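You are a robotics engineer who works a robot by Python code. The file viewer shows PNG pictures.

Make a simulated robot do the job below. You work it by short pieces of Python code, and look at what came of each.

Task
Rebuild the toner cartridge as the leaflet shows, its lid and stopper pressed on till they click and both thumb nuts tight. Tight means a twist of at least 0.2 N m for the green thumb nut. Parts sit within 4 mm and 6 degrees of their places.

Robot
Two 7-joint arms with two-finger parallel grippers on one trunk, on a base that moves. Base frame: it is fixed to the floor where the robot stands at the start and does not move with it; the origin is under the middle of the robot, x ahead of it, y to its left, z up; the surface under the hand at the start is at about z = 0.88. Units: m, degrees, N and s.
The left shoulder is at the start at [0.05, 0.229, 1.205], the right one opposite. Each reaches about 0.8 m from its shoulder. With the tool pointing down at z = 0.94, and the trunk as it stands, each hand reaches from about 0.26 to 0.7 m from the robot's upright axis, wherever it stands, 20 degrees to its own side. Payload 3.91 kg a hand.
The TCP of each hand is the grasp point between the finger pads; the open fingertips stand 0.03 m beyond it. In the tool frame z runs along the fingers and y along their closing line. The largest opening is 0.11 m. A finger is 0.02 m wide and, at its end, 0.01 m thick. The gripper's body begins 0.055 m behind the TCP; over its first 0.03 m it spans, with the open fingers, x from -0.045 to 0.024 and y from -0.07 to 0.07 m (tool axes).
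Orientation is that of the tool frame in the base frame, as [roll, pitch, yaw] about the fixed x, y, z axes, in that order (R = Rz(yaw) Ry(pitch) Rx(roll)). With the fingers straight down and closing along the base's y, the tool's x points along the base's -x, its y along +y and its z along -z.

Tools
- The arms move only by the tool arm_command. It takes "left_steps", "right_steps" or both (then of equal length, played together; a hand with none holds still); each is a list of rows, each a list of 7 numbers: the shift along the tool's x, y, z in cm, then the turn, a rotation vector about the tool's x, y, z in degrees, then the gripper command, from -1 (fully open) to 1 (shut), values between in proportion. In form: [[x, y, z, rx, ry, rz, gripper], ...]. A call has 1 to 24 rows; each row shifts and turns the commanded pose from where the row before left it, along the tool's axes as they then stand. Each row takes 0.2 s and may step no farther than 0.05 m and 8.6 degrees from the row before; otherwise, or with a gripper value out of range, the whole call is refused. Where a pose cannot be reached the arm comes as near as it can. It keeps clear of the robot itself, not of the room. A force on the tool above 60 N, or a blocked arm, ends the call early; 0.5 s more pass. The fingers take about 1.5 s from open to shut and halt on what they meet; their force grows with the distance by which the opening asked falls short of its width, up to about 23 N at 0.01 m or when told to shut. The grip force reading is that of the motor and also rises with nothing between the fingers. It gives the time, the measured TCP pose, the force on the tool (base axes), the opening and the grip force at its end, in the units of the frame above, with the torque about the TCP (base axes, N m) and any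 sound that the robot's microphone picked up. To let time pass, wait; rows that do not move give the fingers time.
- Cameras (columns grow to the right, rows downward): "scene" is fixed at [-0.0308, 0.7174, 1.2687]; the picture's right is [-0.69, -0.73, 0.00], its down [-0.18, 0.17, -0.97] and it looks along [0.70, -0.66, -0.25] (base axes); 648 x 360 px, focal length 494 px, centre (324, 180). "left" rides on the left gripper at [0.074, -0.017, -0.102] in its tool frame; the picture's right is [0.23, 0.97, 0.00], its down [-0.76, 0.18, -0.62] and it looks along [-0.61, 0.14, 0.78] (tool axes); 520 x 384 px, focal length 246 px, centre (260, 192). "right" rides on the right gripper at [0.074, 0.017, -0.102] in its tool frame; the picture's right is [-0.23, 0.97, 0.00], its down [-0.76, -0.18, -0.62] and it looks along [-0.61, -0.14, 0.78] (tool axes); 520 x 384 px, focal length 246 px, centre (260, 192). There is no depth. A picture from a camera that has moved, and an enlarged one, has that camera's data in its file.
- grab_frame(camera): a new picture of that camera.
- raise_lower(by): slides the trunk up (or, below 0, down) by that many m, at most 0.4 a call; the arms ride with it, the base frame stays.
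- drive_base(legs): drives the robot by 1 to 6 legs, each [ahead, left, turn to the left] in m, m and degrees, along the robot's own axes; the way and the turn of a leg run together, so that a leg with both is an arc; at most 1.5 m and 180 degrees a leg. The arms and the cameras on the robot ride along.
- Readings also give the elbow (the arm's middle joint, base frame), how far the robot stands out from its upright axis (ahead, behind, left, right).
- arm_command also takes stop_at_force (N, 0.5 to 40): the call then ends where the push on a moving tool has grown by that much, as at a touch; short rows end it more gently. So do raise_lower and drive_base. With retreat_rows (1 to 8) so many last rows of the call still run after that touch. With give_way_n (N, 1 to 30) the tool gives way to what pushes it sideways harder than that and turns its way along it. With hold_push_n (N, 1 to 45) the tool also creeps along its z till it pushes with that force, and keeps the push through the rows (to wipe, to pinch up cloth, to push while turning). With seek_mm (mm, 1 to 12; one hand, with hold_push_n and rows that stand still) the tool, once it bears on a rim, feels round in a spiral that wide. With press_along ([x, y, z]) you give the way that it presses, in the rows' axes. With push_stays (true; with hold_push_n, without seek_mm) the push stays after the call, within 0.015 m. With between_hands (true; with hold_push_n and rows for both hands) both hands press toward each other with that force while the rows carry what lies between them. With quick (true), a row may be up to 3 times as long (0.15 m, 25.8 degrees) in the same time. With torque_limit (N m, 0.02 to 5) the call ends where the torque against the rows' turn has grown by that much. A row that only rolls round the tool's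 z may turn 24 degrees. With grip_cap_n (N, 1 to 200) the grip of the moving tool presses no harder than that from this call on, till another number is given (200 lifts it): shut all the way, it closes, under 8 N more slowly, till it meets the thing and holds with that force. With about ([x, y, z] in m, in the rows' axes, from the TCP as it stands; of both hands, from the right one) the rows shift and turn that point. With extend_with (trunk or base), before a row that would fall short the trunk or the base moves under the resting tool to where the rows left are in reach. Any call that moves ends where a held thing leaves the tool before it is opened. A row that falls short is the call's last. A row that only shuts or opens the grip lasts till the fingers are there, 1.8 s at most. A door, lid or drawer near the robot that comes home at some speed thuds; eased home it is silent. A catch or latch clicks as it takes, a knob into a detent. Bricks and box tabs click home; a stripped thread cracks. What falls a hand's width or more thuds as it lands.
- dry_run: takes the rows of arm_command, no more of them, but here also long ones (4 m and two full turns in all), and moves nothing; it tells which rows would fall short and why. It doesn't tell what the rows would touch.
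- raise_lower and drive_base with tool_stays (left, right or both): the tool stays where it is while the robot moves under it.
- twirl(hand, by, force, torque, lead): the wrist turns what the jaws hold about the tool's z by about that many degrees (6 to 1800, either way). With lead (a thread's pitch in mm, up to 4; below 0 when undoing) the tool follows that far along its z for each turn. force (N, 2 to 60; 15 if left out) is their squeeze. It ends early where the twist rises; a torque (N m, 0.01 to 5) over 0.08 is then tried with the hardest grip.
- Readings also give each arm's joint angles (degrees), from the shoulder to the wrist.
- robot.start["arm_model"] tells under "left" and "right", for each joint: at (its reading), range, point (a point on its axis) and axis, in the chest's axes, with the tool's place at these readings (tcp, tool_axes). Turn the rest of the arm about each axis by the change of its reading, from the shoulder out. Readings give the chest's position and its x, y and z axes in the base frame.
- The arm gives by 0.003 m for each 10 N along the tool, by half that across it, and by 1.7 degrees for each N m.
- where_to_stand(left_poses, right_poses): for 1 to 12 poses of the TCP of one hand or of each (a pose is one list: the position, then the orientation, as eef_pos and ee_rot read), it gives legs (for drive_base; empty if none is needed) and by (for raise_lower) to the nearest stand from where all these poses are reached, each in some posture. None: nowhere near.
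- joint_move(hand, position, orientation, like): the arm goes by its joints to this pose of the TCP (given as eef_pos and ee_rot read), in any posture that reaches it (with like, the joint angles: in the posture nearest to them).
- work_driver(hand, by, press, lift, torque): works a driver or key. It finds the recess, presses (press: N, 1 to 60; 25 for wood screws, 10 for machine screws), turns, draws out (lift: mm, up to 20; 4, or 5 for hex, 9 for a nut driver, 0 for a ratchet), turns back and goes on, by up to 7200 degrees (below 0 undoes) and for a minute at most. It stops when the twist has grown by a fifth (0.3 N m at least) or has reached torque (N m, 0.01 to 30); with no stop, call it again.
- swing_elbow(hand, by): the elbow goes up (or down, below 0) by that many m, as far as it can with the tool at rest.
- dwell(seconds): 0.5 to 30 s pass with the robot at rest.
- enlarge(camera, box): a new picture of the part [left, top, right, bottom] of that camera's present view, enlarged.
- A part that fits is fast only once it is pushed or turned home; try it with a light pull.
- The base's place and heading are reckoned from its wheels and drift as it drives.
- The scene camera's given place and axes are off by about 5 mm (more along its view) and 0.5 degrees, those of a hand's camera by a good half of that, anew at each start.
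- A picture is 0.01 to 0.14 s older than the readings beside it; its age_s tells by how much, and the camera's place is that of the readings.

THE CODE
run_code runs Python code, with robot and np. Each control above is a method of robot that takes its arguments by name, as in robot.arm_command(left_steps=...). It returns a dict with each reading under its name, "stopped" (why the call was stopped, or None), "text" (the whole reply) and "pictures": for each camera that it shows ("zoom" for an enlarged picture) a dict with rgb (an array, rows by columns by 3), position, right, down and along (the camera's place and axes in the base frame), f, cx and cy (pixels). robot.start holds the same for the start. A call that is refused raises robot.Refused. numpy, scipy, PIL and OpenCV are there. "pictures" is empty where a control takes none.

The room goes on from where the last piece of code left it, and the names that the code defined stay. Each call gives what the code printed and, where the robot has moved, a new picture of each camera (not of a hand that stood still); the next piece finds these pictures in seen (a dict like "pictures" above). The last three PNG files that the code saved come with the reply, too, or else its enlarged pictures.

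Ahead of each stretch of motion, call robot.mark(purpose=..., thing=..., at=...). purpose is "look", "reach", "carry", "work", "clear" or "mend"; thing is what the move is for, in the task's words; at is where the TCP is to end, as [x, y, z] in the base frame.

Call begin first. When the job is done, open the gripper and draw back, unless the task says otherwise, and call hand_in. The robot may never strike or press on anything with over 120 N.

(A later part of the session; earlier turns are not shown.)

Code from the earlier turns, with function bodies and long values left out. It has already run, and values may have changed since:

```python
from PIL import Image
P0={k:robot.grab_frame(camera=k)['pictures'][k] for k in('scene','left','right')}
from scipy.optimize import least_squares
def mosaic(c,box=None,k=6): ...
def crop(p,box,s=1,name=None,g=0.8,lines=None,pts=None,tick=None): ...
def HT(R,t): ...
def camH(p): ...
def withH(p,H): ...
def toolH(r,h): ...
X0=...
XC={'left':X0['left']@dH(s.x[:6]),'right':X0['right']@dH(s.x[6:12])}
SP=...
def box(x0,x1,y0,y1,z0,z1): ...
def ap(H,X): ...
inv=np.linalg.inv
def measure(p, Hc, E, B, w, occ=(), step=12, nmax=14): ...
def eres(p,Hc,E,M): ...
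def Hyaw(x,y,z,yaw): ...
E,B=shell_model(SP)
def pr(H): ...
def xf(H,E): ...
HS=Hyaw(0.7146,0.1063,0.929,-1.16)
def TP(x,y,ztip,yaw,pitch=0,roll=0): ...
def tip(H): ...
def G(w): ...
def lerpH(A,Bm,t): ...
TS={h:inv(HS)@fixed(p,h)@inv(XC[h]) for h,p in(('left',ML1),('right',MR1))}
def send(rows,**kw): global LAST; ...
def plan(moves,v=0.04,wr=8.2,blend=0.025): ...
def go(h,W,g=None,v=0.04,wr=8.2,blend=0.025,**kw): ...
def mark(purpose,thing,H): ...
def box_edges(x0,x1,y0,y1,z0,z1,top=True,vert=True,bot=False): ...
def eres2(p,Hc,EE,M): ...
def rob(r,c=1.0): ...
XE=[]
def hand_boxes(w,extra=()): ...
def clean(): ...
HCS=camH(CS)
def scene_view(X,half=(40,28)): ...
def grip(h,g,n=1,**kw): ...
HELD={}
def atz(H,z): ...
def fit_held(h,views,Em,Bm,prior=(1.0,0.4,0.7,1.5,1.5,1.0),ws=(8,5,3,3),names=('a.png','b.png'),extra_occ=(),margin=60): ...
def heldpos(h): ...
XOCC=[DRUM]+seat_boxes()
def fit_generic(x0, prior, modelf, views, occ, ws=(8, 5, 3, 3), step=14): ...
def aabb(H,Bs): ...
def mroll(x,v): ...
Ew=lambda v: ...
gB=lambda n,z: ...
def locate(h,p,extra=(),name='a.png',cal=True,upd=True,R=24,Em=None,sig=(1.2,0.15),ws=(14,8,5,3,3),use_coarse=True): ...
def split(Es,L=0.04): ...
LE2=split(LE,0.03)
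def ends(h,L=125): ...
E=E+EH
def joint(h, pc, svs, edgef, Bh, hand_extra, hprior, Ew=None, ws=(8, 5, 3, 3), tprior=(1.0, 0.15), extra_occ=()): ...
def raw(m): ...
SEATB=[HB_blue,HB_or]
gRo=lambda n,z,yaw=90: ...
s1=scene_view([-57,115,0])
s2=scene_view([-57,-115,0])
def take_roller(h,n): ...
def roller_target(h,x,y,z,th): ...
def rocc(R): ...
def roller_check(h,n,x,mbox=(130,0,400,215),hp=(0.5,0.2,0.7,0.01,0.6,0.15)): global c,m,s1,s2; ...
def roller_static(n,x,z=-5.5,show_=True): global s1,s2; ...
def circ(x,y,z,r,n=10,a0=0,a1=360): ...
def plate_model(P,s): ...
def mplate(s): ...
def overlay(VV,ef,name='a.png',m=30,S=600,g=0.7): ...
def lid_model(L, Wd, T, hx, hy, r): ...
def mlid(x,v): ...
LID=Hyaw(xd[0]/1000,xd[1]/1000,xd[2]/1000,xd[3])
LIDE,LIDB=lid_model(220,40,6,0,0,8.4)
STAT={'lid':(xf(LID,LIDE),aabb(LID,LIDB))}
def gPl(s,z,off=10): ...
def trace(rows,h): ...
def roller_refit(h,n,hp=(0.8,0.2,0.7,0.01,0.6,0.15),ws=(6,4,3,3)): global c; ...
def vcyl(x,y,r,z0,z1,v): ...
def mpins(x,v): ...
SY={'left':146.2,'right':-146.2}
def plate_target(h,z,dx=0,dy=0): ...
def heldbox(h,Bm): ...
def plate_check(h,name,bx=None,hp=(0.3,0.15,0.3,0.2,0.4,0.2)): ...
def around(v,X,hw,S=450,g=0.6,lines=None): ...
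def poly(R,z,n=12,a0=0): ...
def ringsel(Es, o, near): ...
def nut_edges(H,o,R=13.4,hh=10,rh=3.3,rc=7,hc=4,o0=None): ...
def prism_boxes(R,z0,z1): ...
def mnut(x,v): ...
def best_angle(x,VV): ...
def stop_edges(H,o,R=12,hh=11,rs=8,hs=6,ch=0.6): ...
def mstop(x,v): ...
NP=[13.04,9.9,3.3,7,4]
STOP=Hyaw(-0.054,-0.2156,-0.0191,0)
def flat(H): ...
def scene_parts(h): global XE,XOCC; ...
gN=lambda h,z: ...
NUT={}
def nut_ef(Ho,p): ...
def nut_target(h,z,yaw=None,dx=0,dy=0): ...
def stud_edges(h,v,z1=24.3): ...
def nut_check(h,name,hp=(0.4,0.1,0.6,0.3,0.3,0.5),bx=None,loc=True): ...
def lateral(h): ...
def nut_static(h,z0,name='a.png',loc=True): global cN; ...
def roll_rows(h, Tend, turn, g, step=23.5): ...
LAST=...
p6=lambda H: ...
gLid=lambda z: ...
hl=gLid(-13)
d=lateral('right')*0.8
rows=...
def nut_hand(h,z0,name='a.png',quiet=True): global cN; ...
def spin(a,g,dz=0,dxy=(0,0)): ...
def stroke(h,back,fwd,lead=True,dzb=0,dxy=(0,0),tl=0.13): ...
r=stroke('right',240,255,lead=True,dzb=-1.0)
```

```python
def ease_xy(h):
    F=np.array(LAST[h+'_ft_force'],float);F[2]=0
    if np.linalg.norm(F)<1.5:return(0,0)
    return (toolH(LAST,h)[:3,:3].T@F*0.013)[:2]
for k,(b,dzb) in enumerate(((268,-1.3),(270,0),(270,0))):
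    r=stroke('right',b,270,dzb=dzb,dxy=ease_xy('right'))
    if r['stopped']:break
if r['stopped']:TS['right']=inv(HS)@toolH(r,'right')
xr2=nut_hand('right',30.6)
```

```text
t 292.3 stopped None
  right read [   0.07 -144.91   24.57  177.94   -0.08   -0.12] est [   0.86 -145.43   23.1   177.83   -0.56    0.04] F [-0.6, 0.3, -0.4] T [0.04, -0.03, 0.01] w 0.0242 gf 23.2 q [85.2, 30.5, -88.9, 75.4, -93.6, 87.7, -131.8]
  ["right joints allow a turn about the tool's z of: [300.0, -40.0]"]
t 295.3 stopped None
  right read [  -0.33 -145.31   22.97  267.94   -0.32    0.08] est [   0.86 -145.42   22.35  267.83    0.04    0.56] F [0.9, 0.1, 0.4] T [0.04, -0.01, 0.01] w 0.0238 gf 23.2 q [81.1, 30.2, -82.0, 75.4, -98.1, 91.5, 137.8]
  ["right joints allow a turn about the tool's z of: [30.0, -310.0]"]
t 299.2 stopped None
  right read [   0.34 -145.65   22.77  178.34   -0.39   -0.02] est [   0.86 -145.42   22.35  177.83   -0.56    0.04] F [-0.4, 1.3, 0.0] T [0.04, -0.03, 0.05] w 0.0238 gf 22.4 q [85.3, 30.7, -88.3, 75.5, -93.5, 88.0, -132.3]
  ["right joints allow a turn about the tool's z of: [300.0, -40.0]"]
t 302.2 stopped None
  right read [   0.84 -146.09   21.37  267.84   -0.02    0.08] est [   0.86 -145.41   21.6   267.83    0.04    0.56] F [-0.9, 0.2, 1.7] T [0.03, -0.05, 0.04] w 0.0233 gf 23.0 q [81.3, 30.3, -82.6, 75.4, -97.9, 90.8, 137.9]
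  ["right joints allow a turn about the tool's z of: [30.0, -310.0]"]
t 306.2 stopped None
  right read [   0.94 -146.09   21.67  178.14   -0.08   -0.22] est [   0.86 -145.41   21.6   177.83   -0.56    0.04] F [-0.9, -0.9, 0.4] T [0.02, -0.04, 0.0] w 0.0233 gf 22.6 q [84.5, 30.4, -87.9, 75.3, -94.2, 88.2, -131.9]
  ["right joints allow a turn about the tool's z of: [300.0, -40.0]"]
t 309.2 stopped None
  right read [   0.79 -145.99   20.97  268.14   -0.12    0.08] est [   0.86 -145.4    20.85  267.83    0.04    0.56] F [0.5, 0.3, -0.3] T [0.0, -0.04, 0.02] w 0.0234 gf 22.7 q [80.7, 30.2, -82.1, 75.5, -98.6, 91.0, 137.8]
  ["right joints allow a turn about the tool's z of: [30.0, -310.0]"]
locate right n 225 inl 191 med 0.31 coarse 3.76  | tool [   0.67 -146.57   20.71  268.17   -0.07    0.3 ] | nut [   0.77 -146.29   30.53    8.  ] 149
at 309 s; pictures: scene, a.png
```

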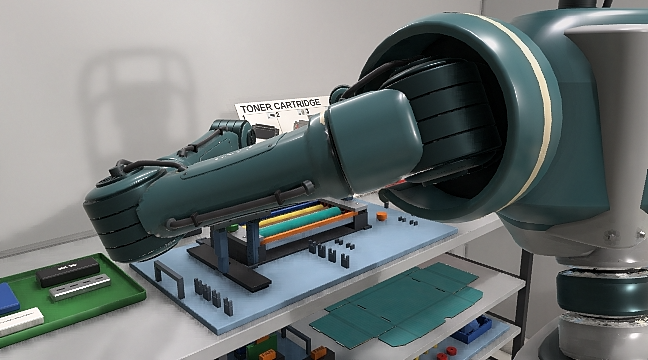

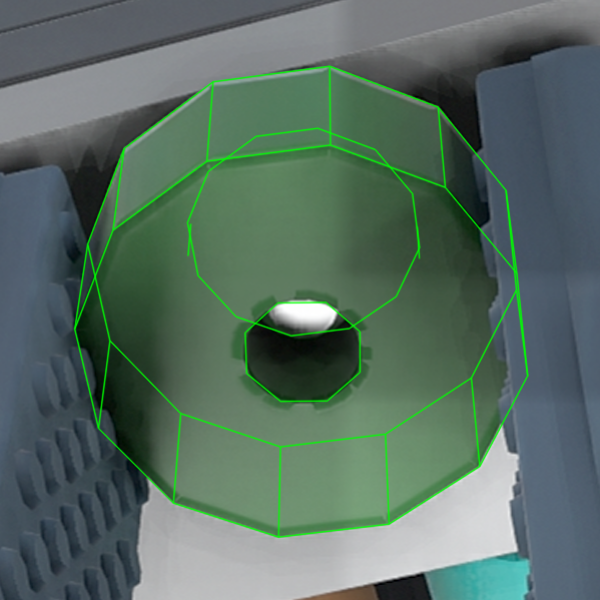

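```python
h='right';g=G(33)
r=send({h:[[0,0,0,0,0,0,g]]+spin(-235,g)+[[0,0,0,0,0,0,g],[0,0,0,0,0,0,1.0]]})
turn=[8,16,20,20,20,16,12,8]+[4]*16
r=send({h:[[0,0,0.02 if a==8 else 0,0,0,a,1.0] for a in turn]},torque_limit=0.14)
TS[h]=inv(HS)@toolH(r,h);xr3=nut_hand(h,30)
```

```text
t 312.9 stopped None
  right read [   0.8  -146.74   20.17  143.54   -0.08   -0.21] est [   0.67 -146.57   20.71  143.17   -0.2    -0.23] F [0.1, 0.9, 0.3] T [-0.01, -0.02, 0.02] w 0.0242 gf 23.0 q [83.8, 30.4, -87.4, 75.2, -94.8, 88.1, -97.4]
  ["right joints allow a turn about the tool's z of: [270.0, -70.0]"]
t 318.1 stopped stopped in row 22 (right hand): the torque grew by the amount asked; the commanded pose is now the measured one
  right read [   0.96 -146.73   19.77  329.24    0.18    0.11] est [   0.67 -146.57   20.31  319.17    0.19    0.24] F [0.1, 0.2, 0.6] T [0.01, -0.08, -0.1] w 0.0234 gf 22.8 q [83.7, 30.6, -85.8, 75.5, -95.3, 89.4, 76.7]
  ["right joints allow a turn about the tool's z of: [90.0, -240.0]", 'stopped in row 22 (right hand): the torque grew by the amount asked; the commanded pose is now the measured one']
locate right n 375 inl 310 med 0.55 coarse 2.19  | tool [   0.68 -146.72   19.46  329.3     0.22    0.02] | nut [  -0.06 -146.16   29.93  -10.  ] 140
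at 318 s; pictures: scene, right, a.png
```

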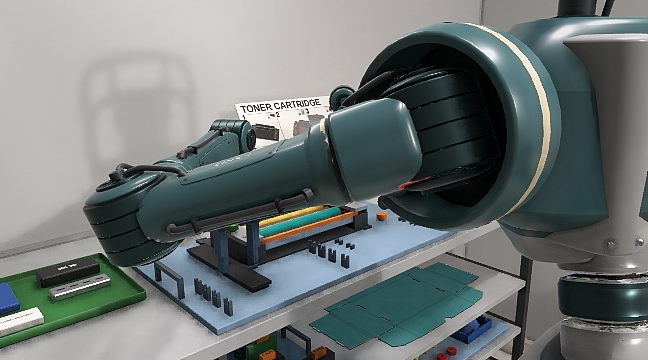

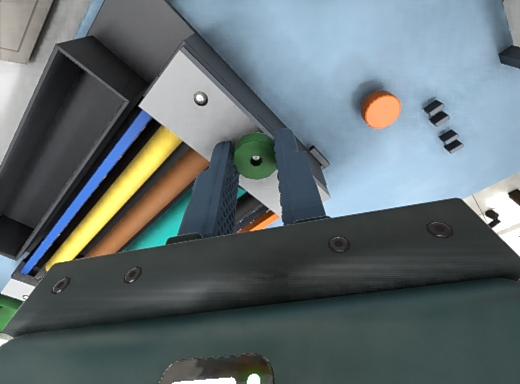

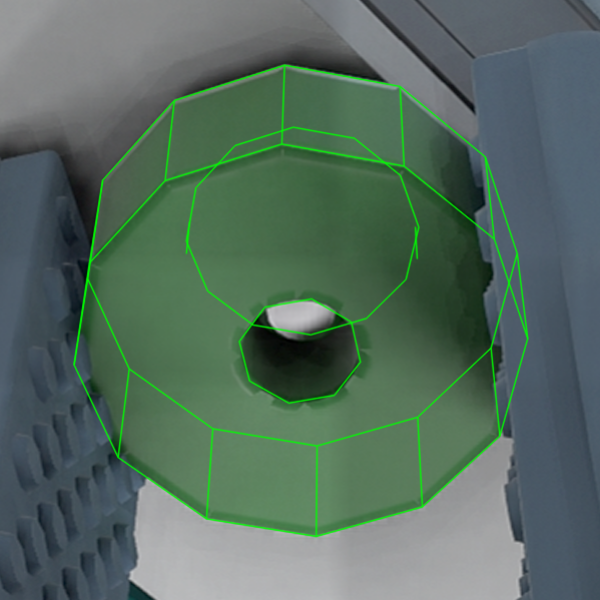

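```python
for k in range(8):
    tz=LAST['right_ft_torque'][2]
    r=robot.arm_command(right_steps=[[0,0,0,0,0,2,1.0]]*(4 if tz<0.18 else 2));LAST=r
    print(tip(inv(HS)@toolH(r,'right'))[3],r['right_ft_torque'],r['right_ft_force'],r['right_grip_width'],r['stopped'],[l for l in r['text'].split('\n') if 'sound' in l or 'heard' in l])
    if r['right_ft_torque'][2]>0.31:break
TS['right']=inv(HS)@toolH(r,'right');xr4=nut_hand('right',30)
```

```text
322.04 [0.1, 0.04, 0.19] [0.5, 0.1, -0.3] 0.0233 None []
317.94 [-0.02, 0.03, 0.25] [0.4, -0.2, -0.3] 0.0233 None []
314.14 [0.0, -0.03, 0.33] [0.1, 0.7, -0.1] 0.0233 None []
locate right n 380 inl 304 med 0.74 coarse 2.34  | tool [   0.41 -146.75   19.45  314.11    0.27   -0.09] | nut [  -0.07 -146.07   29.84    6.35] 120
at 321 s; pictures: scene, right, a.png
```

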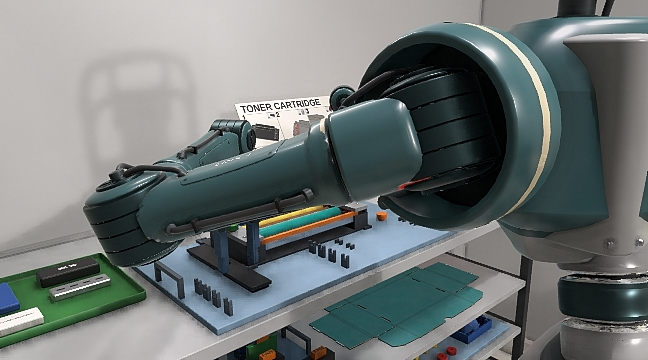

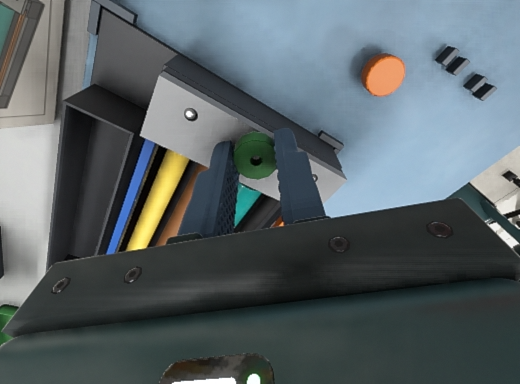

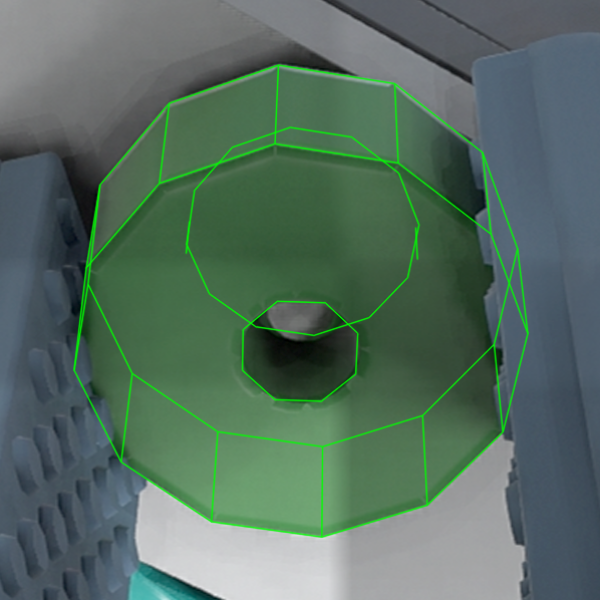

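```python
Tr_=TP(-120,-300,80,35);mark('clear','right green thumb nut',Tr_)
r=grip('right',G(34))
xr5=nut_hand('right',30,name='b.png');NUT['right']=Hyaw(0,-0.1462,0.030,xr5[3])
rows=plan({'right':([atz(TS['right'],55),Tr_],G(34))},v=0.04,wr=8.4,blend=0.015)
t=robot.dry_run(right_steps=rows['right'])['text'];print(t);assert 'every row' in t
r=send(rows);print(r['right_elbow'])
scene_parts('left');m=mosaic('left',[90,0,430,215]);c=locate('left',m,name='a.png')
```

```text
t 321.2 stopped None
  right read [   0.79 -146.74   19.77  313.54    0.17    0.1 ] est [   0.41 -146.75   19.45  314.11    0.27   -0.09] F [-0.2, 0.0, 0.4] T [0.01, -0.02, 0.01] w 0.0344 gf 0.1 q [83.4, 30.6, -85.4, 75.7, -95.8, 89.7, 92.5]
  ["right joints allow a turn about the tool's z of: [80.0, -260.0]"]
locate right n 331 inl 267 med 0.68 coarse 2.38  | tool [   0.36 -146.92   19.49  313.53    0.3    -0.05] | nut [  -0.11 -146.2    29.94    6.33] 156
every row is in reach
t 324.1 stopped None
  right read [-119.98 -298.29   82.16   35.04    0.2     0.03] est [-120. -300.   80.   35.    0.    0.] F [0.1, -0.4, -0.6] T [0.01, -0.02, 0.0] w 0.0344 gf 0.0 q [86.1, 66.2, -80.0, 108.0, -89.3, 96.6, 8.0]
  ["right joints allow a turn about the tool's z of: [160.0, -180.0]"]
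[0.3582, -0.3743, 1.1936]
locate left n 352 inl 257 med 0.66 coarse 3.18 
  vision [-85.01 187.4  -13.19 180.01   0.19  -0.08] 
  pred   [-84.   187.82 -13.   180.     0.     0.  ] 
  read   [-84.42 187.56 -14.14 179.97   0.02   0.01] sd [0.06 0.03 0.04 0.04 0.07 0.02]
at 324 s; pictures: scene, right, b.png, a.png
```

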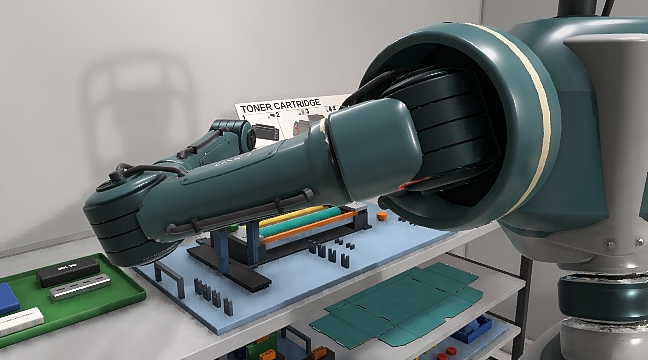

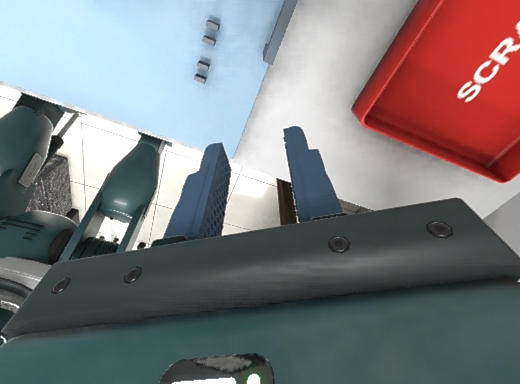

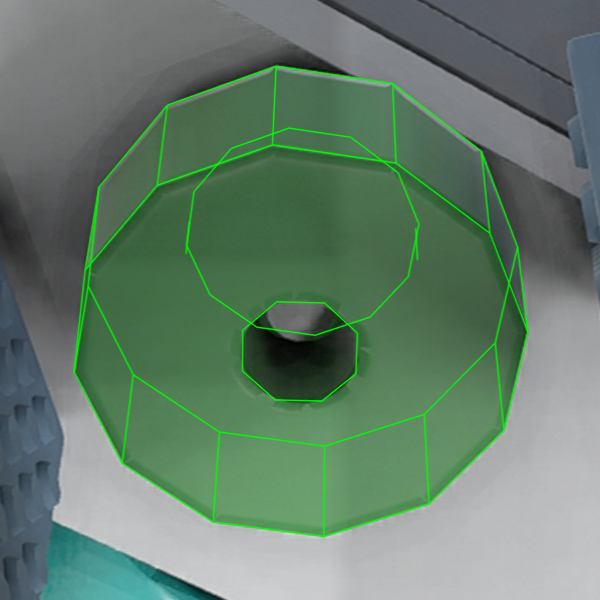

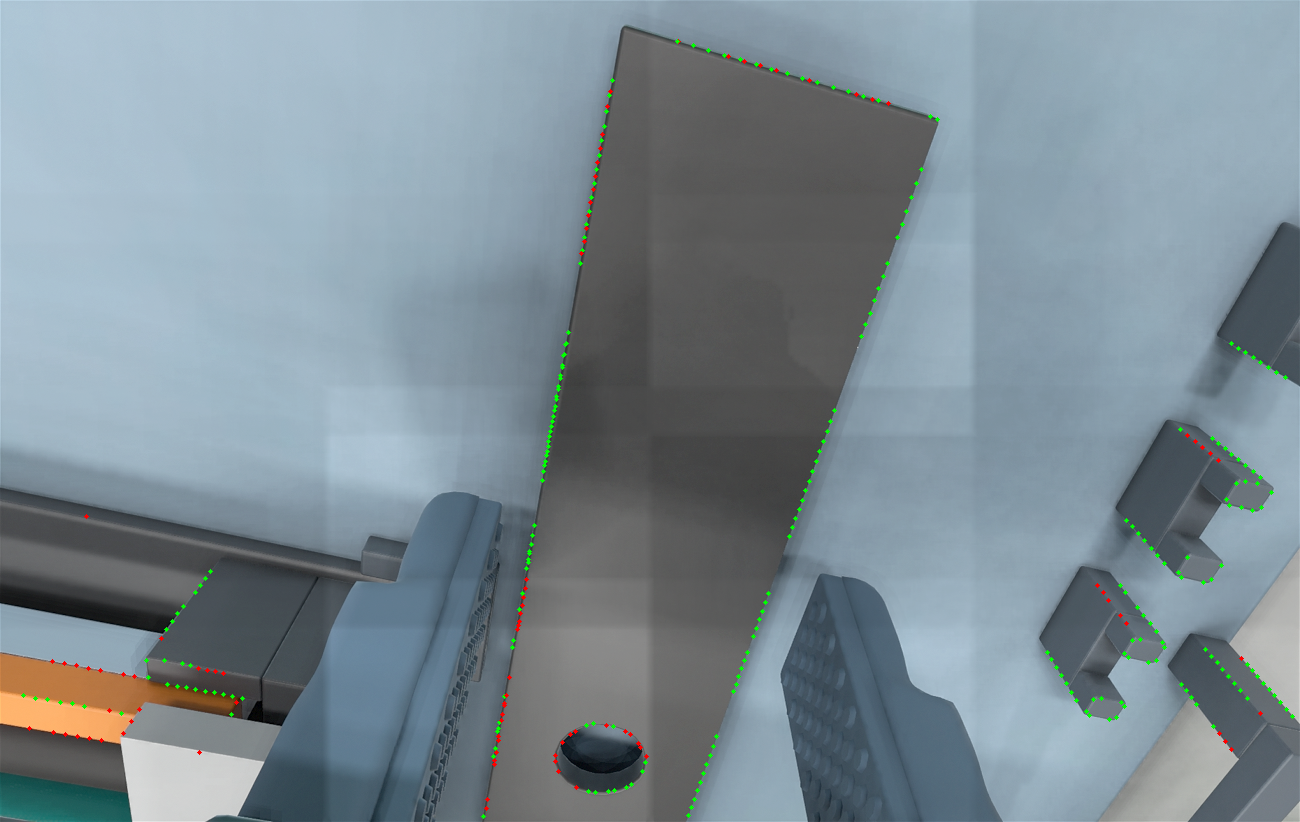

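```python
g=TP(-84.5,187.8,-27.7,180);mark('reach','lid',g)
r=go('left',[atz(g,-17),g],G(46),v=0.004,blend=0.003,stop_at_force=4.5)
scene_parts('left');m=mosaic('left',[170,0,510,215]);c=locate('left',m,name='a.png')
```

```text
t 325.6 stopped None
  left read [-84.74 187.45 -27.28 179.94  -0.09  -0.02] est [-84.5 187.8 -27.7 180.    0.    0. ] F [0.2, 0.2, 0.2] T [0.0, 0.0, 0.01] w 0.0453 gf 0.0 q [65.4, 36.6, -71.0, 96.0, 70.8, -95.5, 53.8]
  ["left joints allow a turn about the tool's z of: [230.0, -130.0]"]
locate left n 370 inl 269 med 0.68 coarse 3.78 
  vision [-84.4  188.11 -27.63 180.03  -0.1   -0.09] 
  pred   [-84.5 187.8 -27.7 180.    0.    0. ] 
  read   [-84.57 187.87 -28.52 179.93  -0.02  -0.01] sd [0.04 0.03 0.07 0.07 0.06 0.02]
at 326 s; pictures: scene, left, a.png
```

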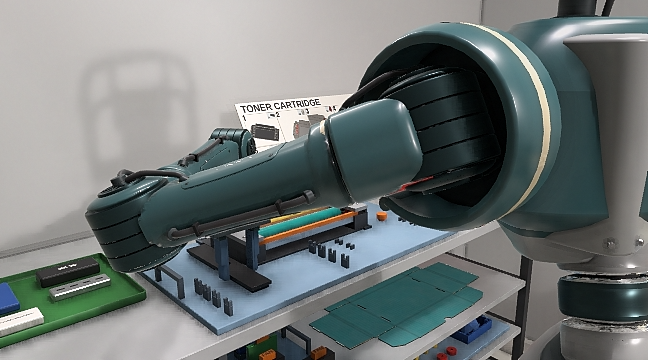

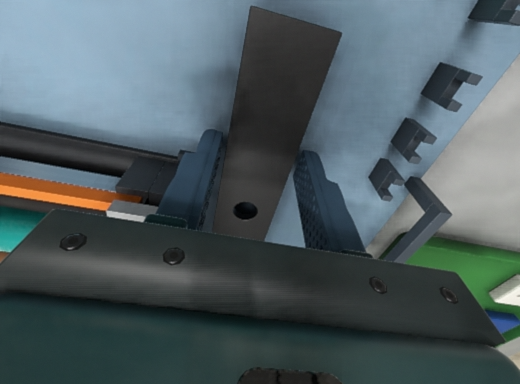

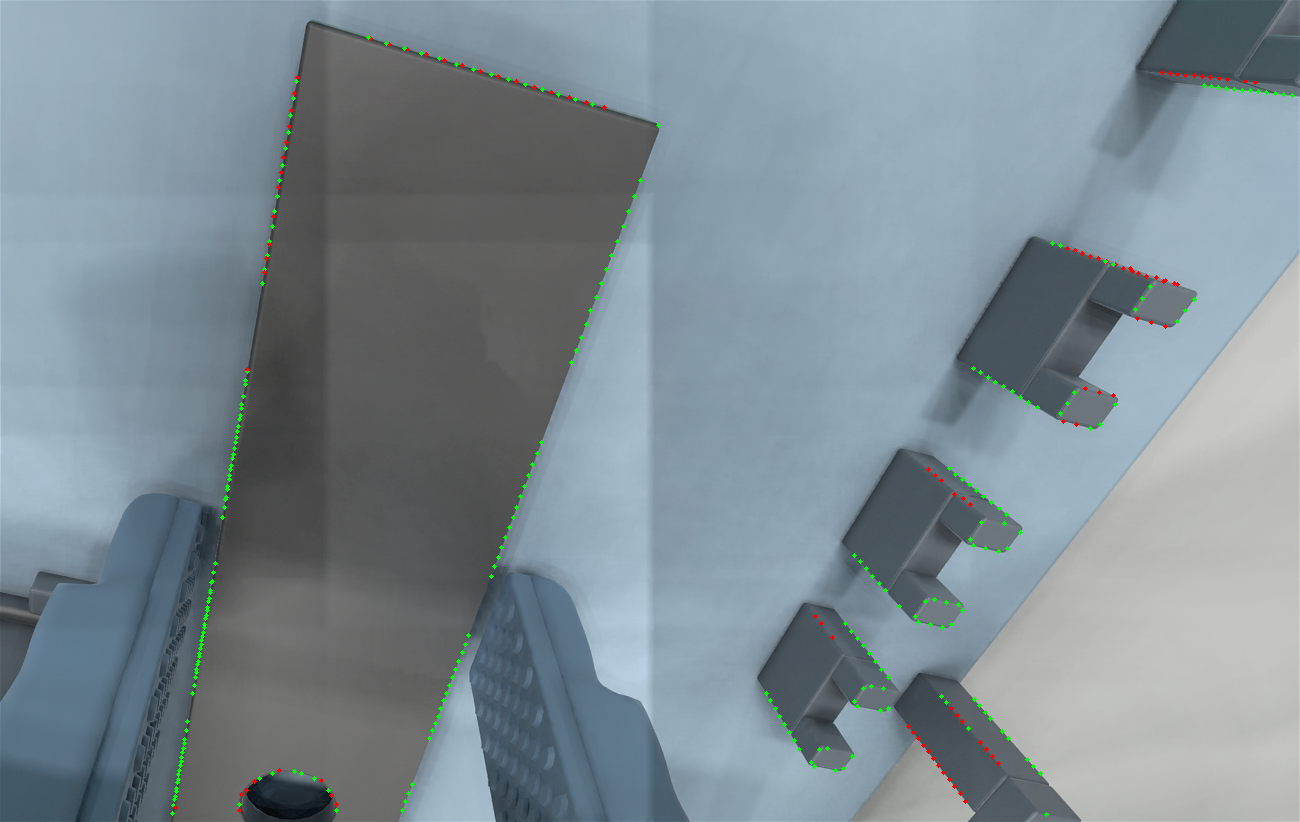

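```python
r=grip('left',1.0)
Hb=inv(TS['left'])@LID;c0=ap(inv(Hb),np.array([0,0,0.0255]));Hb=Hb@HT(np.eye(3),np.array([0,c0[1],0]));HELD['left']=Hb;STAT.pop('lid',None)
LIDE2=split(box_edges(-110,110,-20,20,-6,0,vert=False),0.025)+circ(0,0,0,8.45,14)
m=mosaic('left',[200,0,360,230]);clean();v=withH(m,TS['left']@XC['left'])
fit_held('left',[v],LIDE2,LIDB,prior=(0.5,0.5,0.3,0.1,0.2,1),ws=(8,5,3,3),names=(None,));print(pr(HELD['left']))
crop(v,[0,0,960,1380],0.7,'a.png',lines=[e for e in xf(TS['left']@HELD['left'],LIDE2)],g=0.6)
T=atz(TS['left'],64);mark('carry','lid',T)
r=go('left',[T],1.0,v=0.025)
m=mosaic('left',[200,0,360,230]);clean();v=withH(m,TS['left']@XC['left'])
fit_held('left',[v],LIDE2,LIDB,prior=(0.3,0.3,0.3,0.1,1.5,0.5),ws=(10,6,4,3),names=(None,));print(pr(HELD['left']))
crop(v,[0,0,960,1380],0.7,'b.png',lines=[e for e in xf(TS['left']@HELD['left'],LIDE2)],g=0.6)
```

```text
t 326.1 stopped None
  left read [-85.04 187.25 -27.48 179.94  -0.09  -0.02] est [-84.4  188.11 -27.63 180.03  -0.1   -0.09] F [-0.8, 0.1, 0.9] T [-0.02, 0.05, -0.01] w 0.0393 gf 23.4 q [65.4, 36.6, -71.0, 96.0, 70.8, -95.5, 53.9]
  ["left joints allow a turn about the tool's z of: [230.0, -130.0]"]
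held dv [ 0.1   0.07 -0.29  0.02 -0.01  0.08] sd [0.02 0.03 0.1  0.1  0.09 0.03] n [(137, 122)] 
  in shell frame [-42.56 188.15 -22.84  -0.02  -0.01  -0.1 ]
[ -41.83    0.03   25.14  179.88    0.09 -179.87]
t 327.6 stopped None
  left read [-84.35 186.58  64.82 179.94  -0.09  -0.12] est [-84.4  188.11  64.   180.03  -0.1   -0.09] F [-0.3, -0.4, -1.0] T [0.01, -0.02, -0.03] w 0.0393 gf 23.3 q [76.3, 37.1, -69.7, 97.9, 80.6, -103.2, 56.6]
  ["left joints allow a turn about the tool's z of: [230.0, -110.0]"]
held dv [-0.   -0.07 -0.23  0.03 -0.15  0.03] sd [0.02 0.04 0.09 0.1  0.09 0.03] n [(140, 131)] 
  in shell frame [-42.56 188.08  69.03  -0.04  -0.15  -0.13]
[ -41.83   -0.04   24.91  179.86    0.24 -179.83]
at 328 s; pictures: scene, left, a.png, b.png
```

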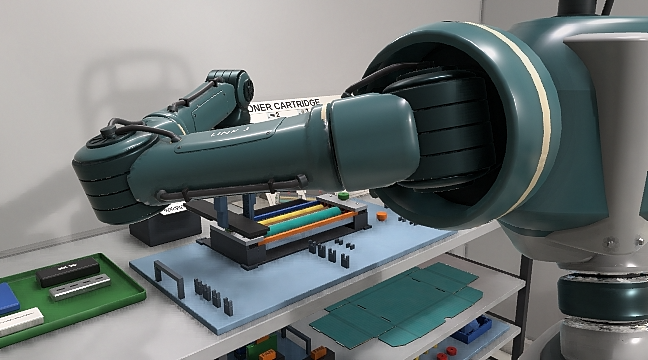

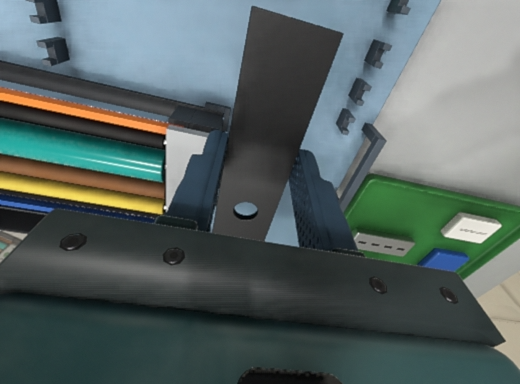

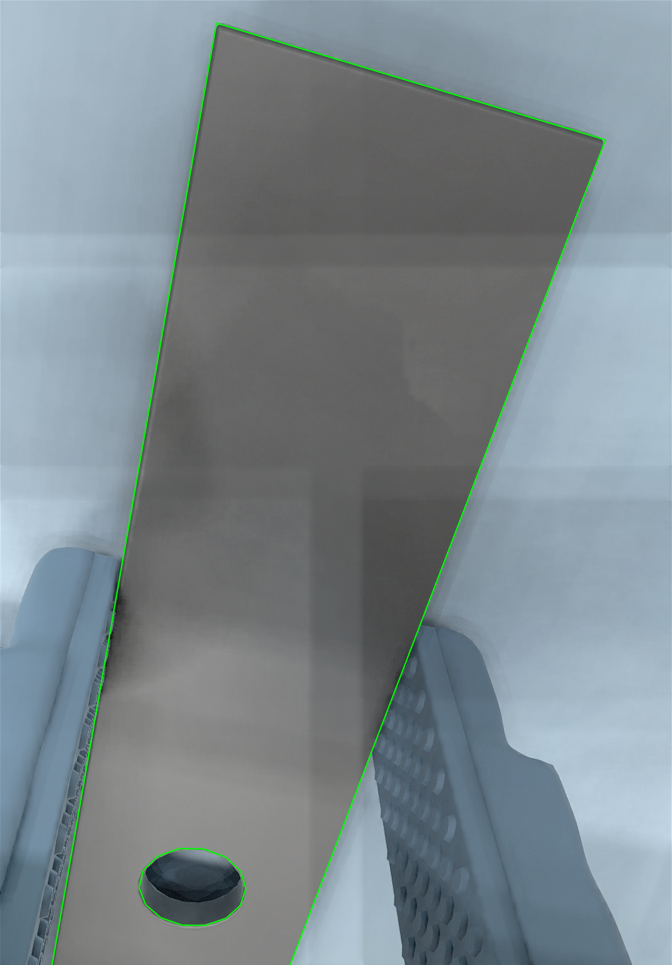

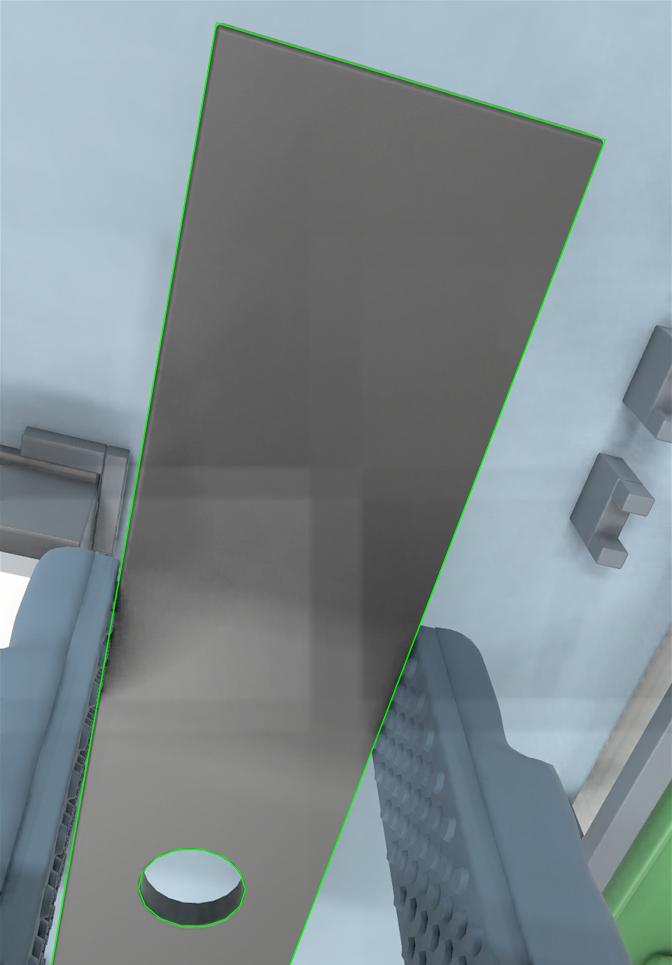

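```python
sv=scene_view([-42,188,60],half=(60,32));Ho=TS['left']@HELD['left']
lip=box_edges(12,106.6,-16.6,16.6,-13,-6,top=False,bot=True)+box_edges(-106.6,-12,-16.6,16.6,-13,-6,top=False,bot=True)
crop(sv,[0,0,720,384],2,'a.png',lines=xf(Ho,lip+box_edges(-110,110,-20,20,-6,0,bot=True)),g=0.45)
robot.mark(purpose='carry',thing='lid',at=[0.66,0.105,1.02])
r=robot.drive_base(legs=[[0,-0.06,-15]]);LAST=r;print(r['text'])
for h in TS: TS[h]=inv(HS)@toolH(r,h);print(h,tip(TS[h]))
```

```text
t: 329.1
left_eef_pos: [0.6551, 0.104, 1.0219]
left_ee_rot: [179.8, 0.2, 163.8]
left_ft_force: [0.6, -0.9, -0.5]
left_ft_torque: [0.04, 0.02, -0.01]
left_grip_width: 0.0393
left_gripper_force: 23.2
left_joint angles: [76.3, 37.1, -69.8, 98.2, 80.4, -103.2, 56.8]
left_elbow: [0.5476, 0.3774, 1.1444]
right_eef_pos: [0.486, -0.3517, 1.0378]
right_ee_rot: [-179.8, 0.2, 18.7]
right_ft_force: [-0.2, -0.3, -0.2]
right_ft_torque: [0.02, 0.0, -0.01]
right_grip_width: 0.0344
right_gripper_force: 0.1
right_joint angles: [86.0, 66.1, -80.1, 107.9, -89.4, 96.5, 8.1]
right_elbow: [0.2126, -0.4695, 1.1977]
trunk travel left (down, up): [-0.42, 0.083]
robot x, y, heading: [0.1556, 0.0712, -14.7]
stands out: [0.525, 0.295, 0.47, 0.57]
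chest position: [0.1544, 0.0688, 1.2002]
chest axes: [[0.9661, -0.258, 0.0001], [0.258, 0.9661, 0.0004], [-0.0002, -0.0004, 1.0]]
left [-62.37  -3.2   66.16 164.94  -0.18   0.18]
right [-222.61 -462.19   82.23   19.84    0.19    0.23]
at 329 s; pictures: scene, right, left, a.png
```

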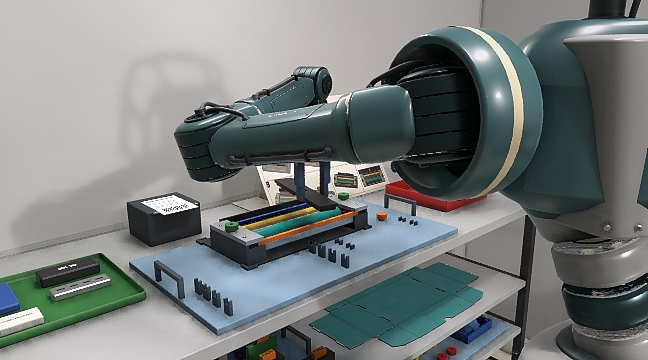

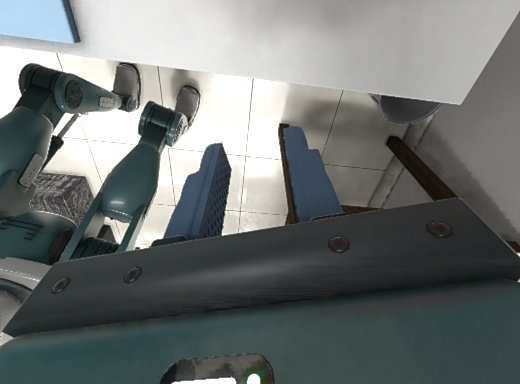

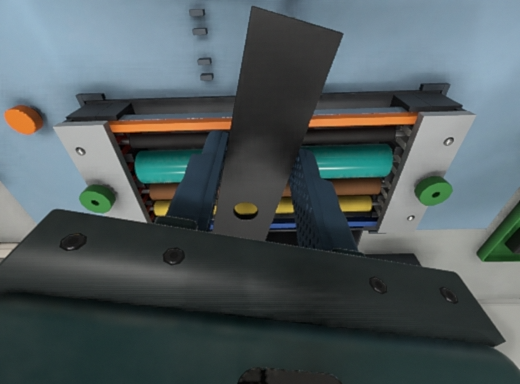

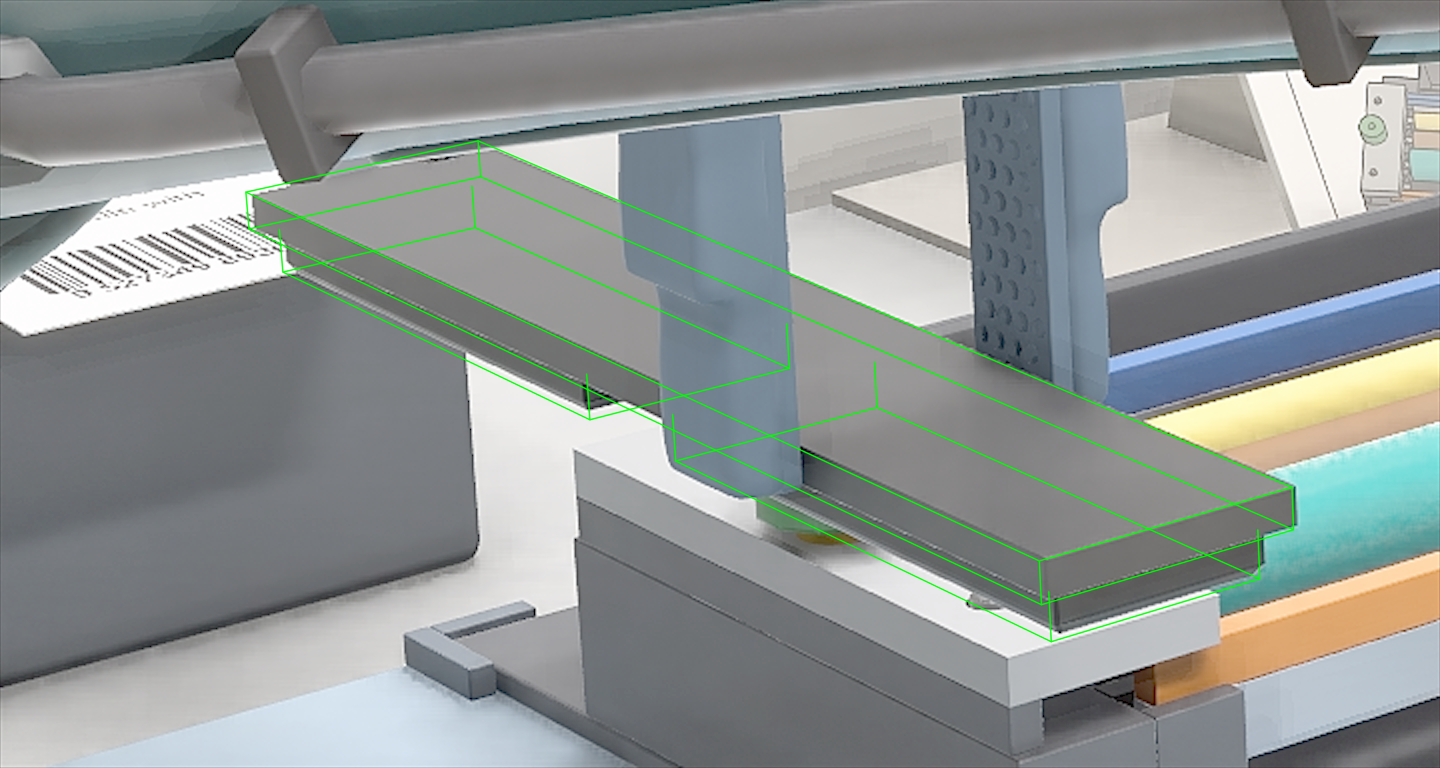

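```python
STOP0=STOP;STOP=None;scene_parts('left')
exL=[(a-0.001,b+0.001) for a,b in aabb(HELD['left'],LIDB+[box(-107,107,-17,17,-13,-5)])]
m=mosaic('left',[20,60,500,240])
c=locate('left',m,extra=exL,cal=False,sig=(5,0.6),R=45,Em=split(E,0.04)+XE,ws=(14,8,5,3,3),name='a.png')
Tr=lerpH(inv(HS)@toolH(LAST,'left'),inv(HS)@camH(m)@inv(X0['left']),0.5);Tr[2,3]-=0.0008
print('offset',pr(TS['left']@inv(Tr)))
# scene camera against the shell alone
q=withH(P0['scene'],HCS);ms=mosaic('scene',[195,185,385,275]);sv=withH(ms,HCS)
o=HCS[:3,3];Es=split(E,0.04)+[e for k in STAT for e in STAT[k][0]]+[e for H in SEATB for e in xf(H,LE2)]
Ms=measure(sv,HCS,Es,B+XOCC,4,[(inv(TS['left']),hand_boxes(0.039,exL))],step=8);EE=(np.array([e[0] for e in Es]),np.array([e[1] for e in Es]))
f=lambda v:np.r_[rob(eres2(sv,inv(Hyaw(v[0]/1000,v[1]/1000,0,v[2]))@HCS,EE,Ms),1)/1.5,v/[1,1,0.5]]
s=least_squares(f,np.zeros(3));print('shell moved by',s.x.round(2),'sd',np.sqrt(np.diag(inv(s.jac.T@s.jac))).round(2),len(Ms))
DS=Hyaw(s.x[0]/1000,s.x[1]/1000,0,s.x[2])
crop(withH(ms,inv(DS)@HCS),[0,0,1140,540],1.4,'b.png',lines=Es,g=0.55);clean()
```

```text
locate left n 1042 inl 780 med 0.71 coarse 3.13 
  vision [-62.07  -1.1   63.75 164.94  -0.26   0.29] 
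  pred   [-62.37  -3.2   66.16 164.94  -0.18   0.18] 
  read   [-62.13  -2.89  64.1  164.91  -0.16   0.13] sd [0.06 0.09 0.03 0.03 0.03 0.02]
offset [ 0.27  1.88 -0.15  0.05 -0.18  0.03]
shell moved by [-0.32  0.08  0.04] sd [0.08 0.08 0.04] 600
at 329 s; pictures: a.png, b.png
```

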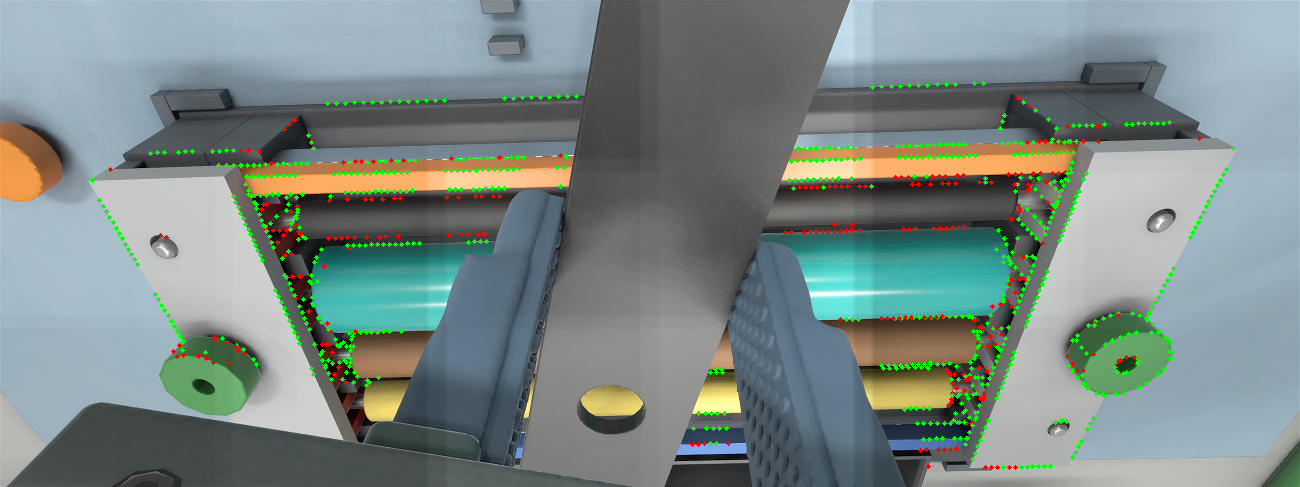

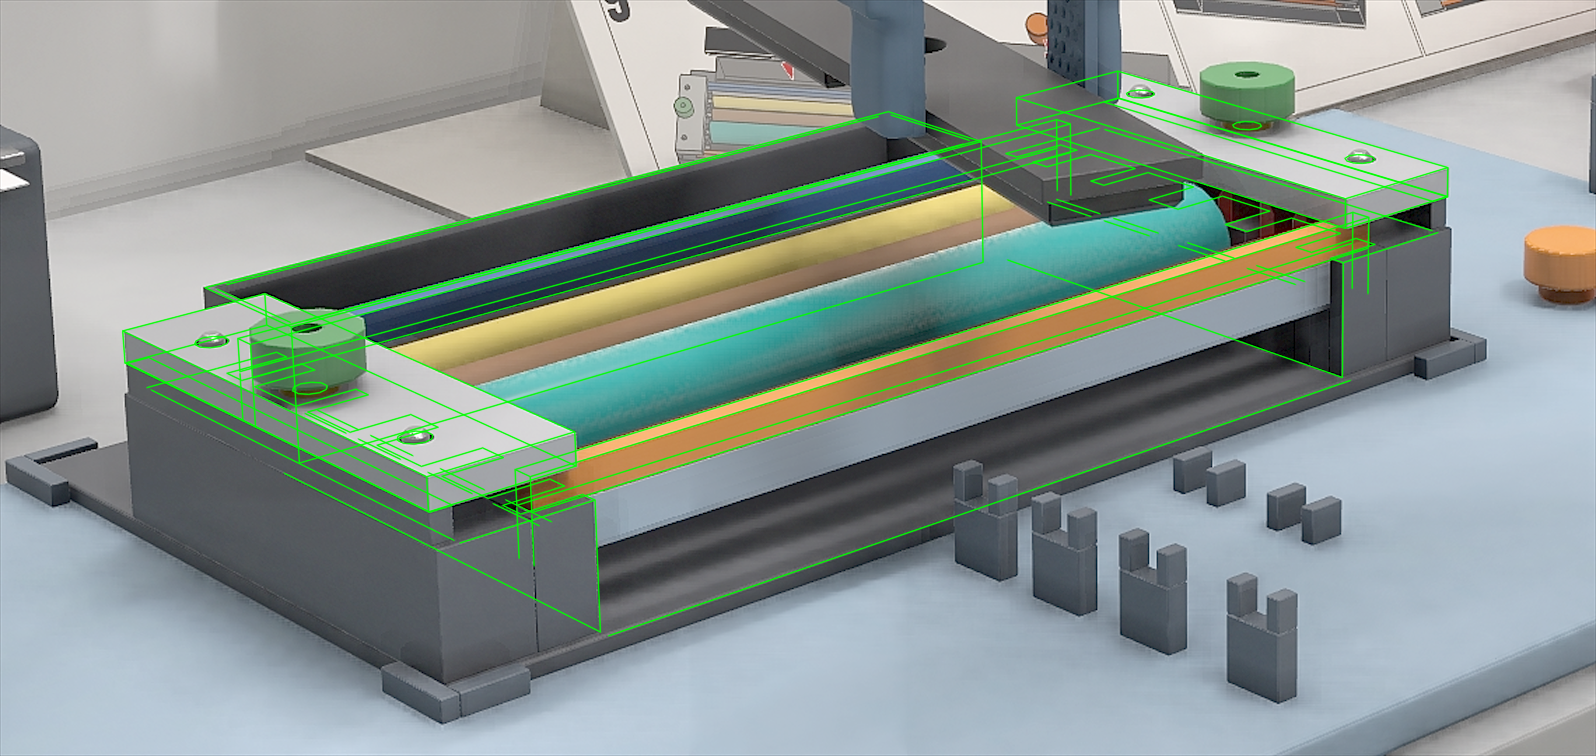

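```python
HS=HS@inv(HT(np.eye(3),np.array([0.1,1.8,0])/1000));HCS=inv(DS)@HCS;STOP=inv(DS)@STOP0
TS['right']=inv(HS)@toolH(LAST,'right')
HX=(SP['hx0']+SP['hx1'])/2
def lid_target(z,dx=0,dy=0): return Hyaw((HX+dx)/1000,dy/1000,z/1000,-90)@inv(HELD['left'])
hv=lid_target(21.5);print(tip(hv))
rows=plan({'left':([atz(hv,56),hv],1.0)},v=0.035,wr=8.0,blend=0.02);trace(rows,'left')
t=robot.dry_run(left_steps=rows['left'])['text'];print(t);assert 'every row' in t
mark('carry','lid',hv);r=send(rows)
LIDE3=split(box_edges(-110,110,-20,20,-6,0,bot=True),0.025)+circ(0,0,0,8.45,14)
def lid_check(hp=(0.2,0.1,0.2,0.15,0.4,0.15),bx=(60,0,420,230)):
    global c,s1,s2
    scene_parts('left');m=mosaic('left',list(bx));Ew=split(E,0.04)+XE
    locate('left',m,extra=exL,cal=False,Em=Ew,name=None)
    s1=scene_view([HX,75,10],half=(40,20));s2=scene_view([HX,-75,10],half=(40,20))
    c=joint('left',raw(m),[s1,s2],lambda Ho,p:xf(Ho,LIDE3 if p.get('cam')=='scene' else LIDE2),LIDB,exL,hp,Ew=Ew,ws=(5,4,3,3),extra_occ=XOCC)
    Ho=TS['left']@HELD['left'];print(' lip ends',[(ap(Ho,np.array([x,0,-13])/1000)*1000).round(2).tolist() for x in(-106.6,106.6)])
    vis=lambda L:[e for e in L if (e[0]-c['position'])@c['along']>0.03 and (e[1]-c['position'])@c['along']>0.03]
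    crop(c,[0,0,c['rgb'].shape[1],c['rgb'].shape[0]],0.6,'a.png',lines=vis(xf(Ho,LIDE2)+[(*e,(255,0,0)) for e in split(E,0.04)]),g=0.55)
    hop=[(*e,(255,0,0)) for e in box_edges(SP['hx0'],SP['hx1'],-110,110,-20,4.1)]
    Image.fromarray(np.vstack([crop(s,[0,0,480,240],2.6,lines=xf(Ho,LIDE3)+hop,g=0.45) for s in(s1,s2)])).save('b.png');clean()
lid_check()
```

```text
[88.01 41.86 16.58 90.17 -0.14 -0.24]
[-55.24   0.85  63.39 161.54  -0.27   0.27] [-15.6 -12.5  68.7] 1.0
[-41.59   4.76  62.69 154.73  -0.29   0.22] [ -3.8 -13.2  67.9] 1.0
[-26.57   9.05  61.91 147.25  -0.3    0.16] [  8.6 -13.6  67.1] 1.0
[-11.55  13.34  61.14 139.77  -0.3    0.1 ] [ 20.3 -13.7  66.3] 1.0
[  3.46  17.64  60.36 132.29  -0.3    0.04] [ 31.6 -13.4  65.5] 1.0
[ 18.48  21.94  59.59 124.8   -0.29  -0.01] [ 42.3 -12.5  64.7] 1.0
[ 33.5   26.24  58.81 117.32  -0.27  -0.07] [ 52.6 -11.   63.9] 1.0
[ 48.52  30.54  58.04 109.84  -0.24  -0.12] [62.7 -8.8 63. ] 1.0
[ 63.54  34.84  57.26 102.36  -0.21  -0.17] [72.4 -6.  62.2] 1.0
[78.56 39.15 54.88 94.87 -0.17 -0.21] [82.1 -2.6 59.8] 1.0
[88.01 41.86 33.17 90.17 -0.14 -0.24] [88.1  0.  38.1] 1.0
[88.01 41.86 16.58 90.17 -0.14 -0.24] [88.1  0.  21.5] 1.0
every row is in reach
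t 332.5 stopped None
  left read [87.18 42.82 16.49 90.04 -0.08 -0.59] est [88.01 41.86 16.58 90.17 -0.14 -0.24] F [0.2, 0.5, -0.5] T [0.05, 0.02, 0.02] w 0.0393 gf 23.2 q [79.7, 26.9, -75.9, 54.0, 76.5, -92.5, -50.3]
  ["left joints allow a turn about the tool's z of: [120.0, -220.0]"]
locate left n 257 inl 217 med 0.39 coarse 1.88 
  vision [88.01 43.09 14.85 90.19 -0.19 -0.55] 
  pred   [88.01 41.86 16.58 90.17 -0.14 -0.24] 
  read   [87.9  43.07 15.04 90.12 -0.07 -0.53] sd [1.2  0.06 0.24 0.1  0.09 0.04]
joint tool [88.04 42.78 15.61 90.21 -0.47 -0.63] read [87.9  43.07 15.04 90.12 -0.07 -0.53] 
 held dv [-0.03 -0.09 -0.21  0.12  0.21 -0.02] in shell [ 88.02   0.87  20.45   0.2    0.6  -89.94] inl [(260, 226), (131, 118), (86, 84), (86, 86)]
 lip ends [[87.95, 107.6, 8.57], [88.18, -105.59, 6.33]]
at 333 s; pictures: scene, left, a.png, b.png
```

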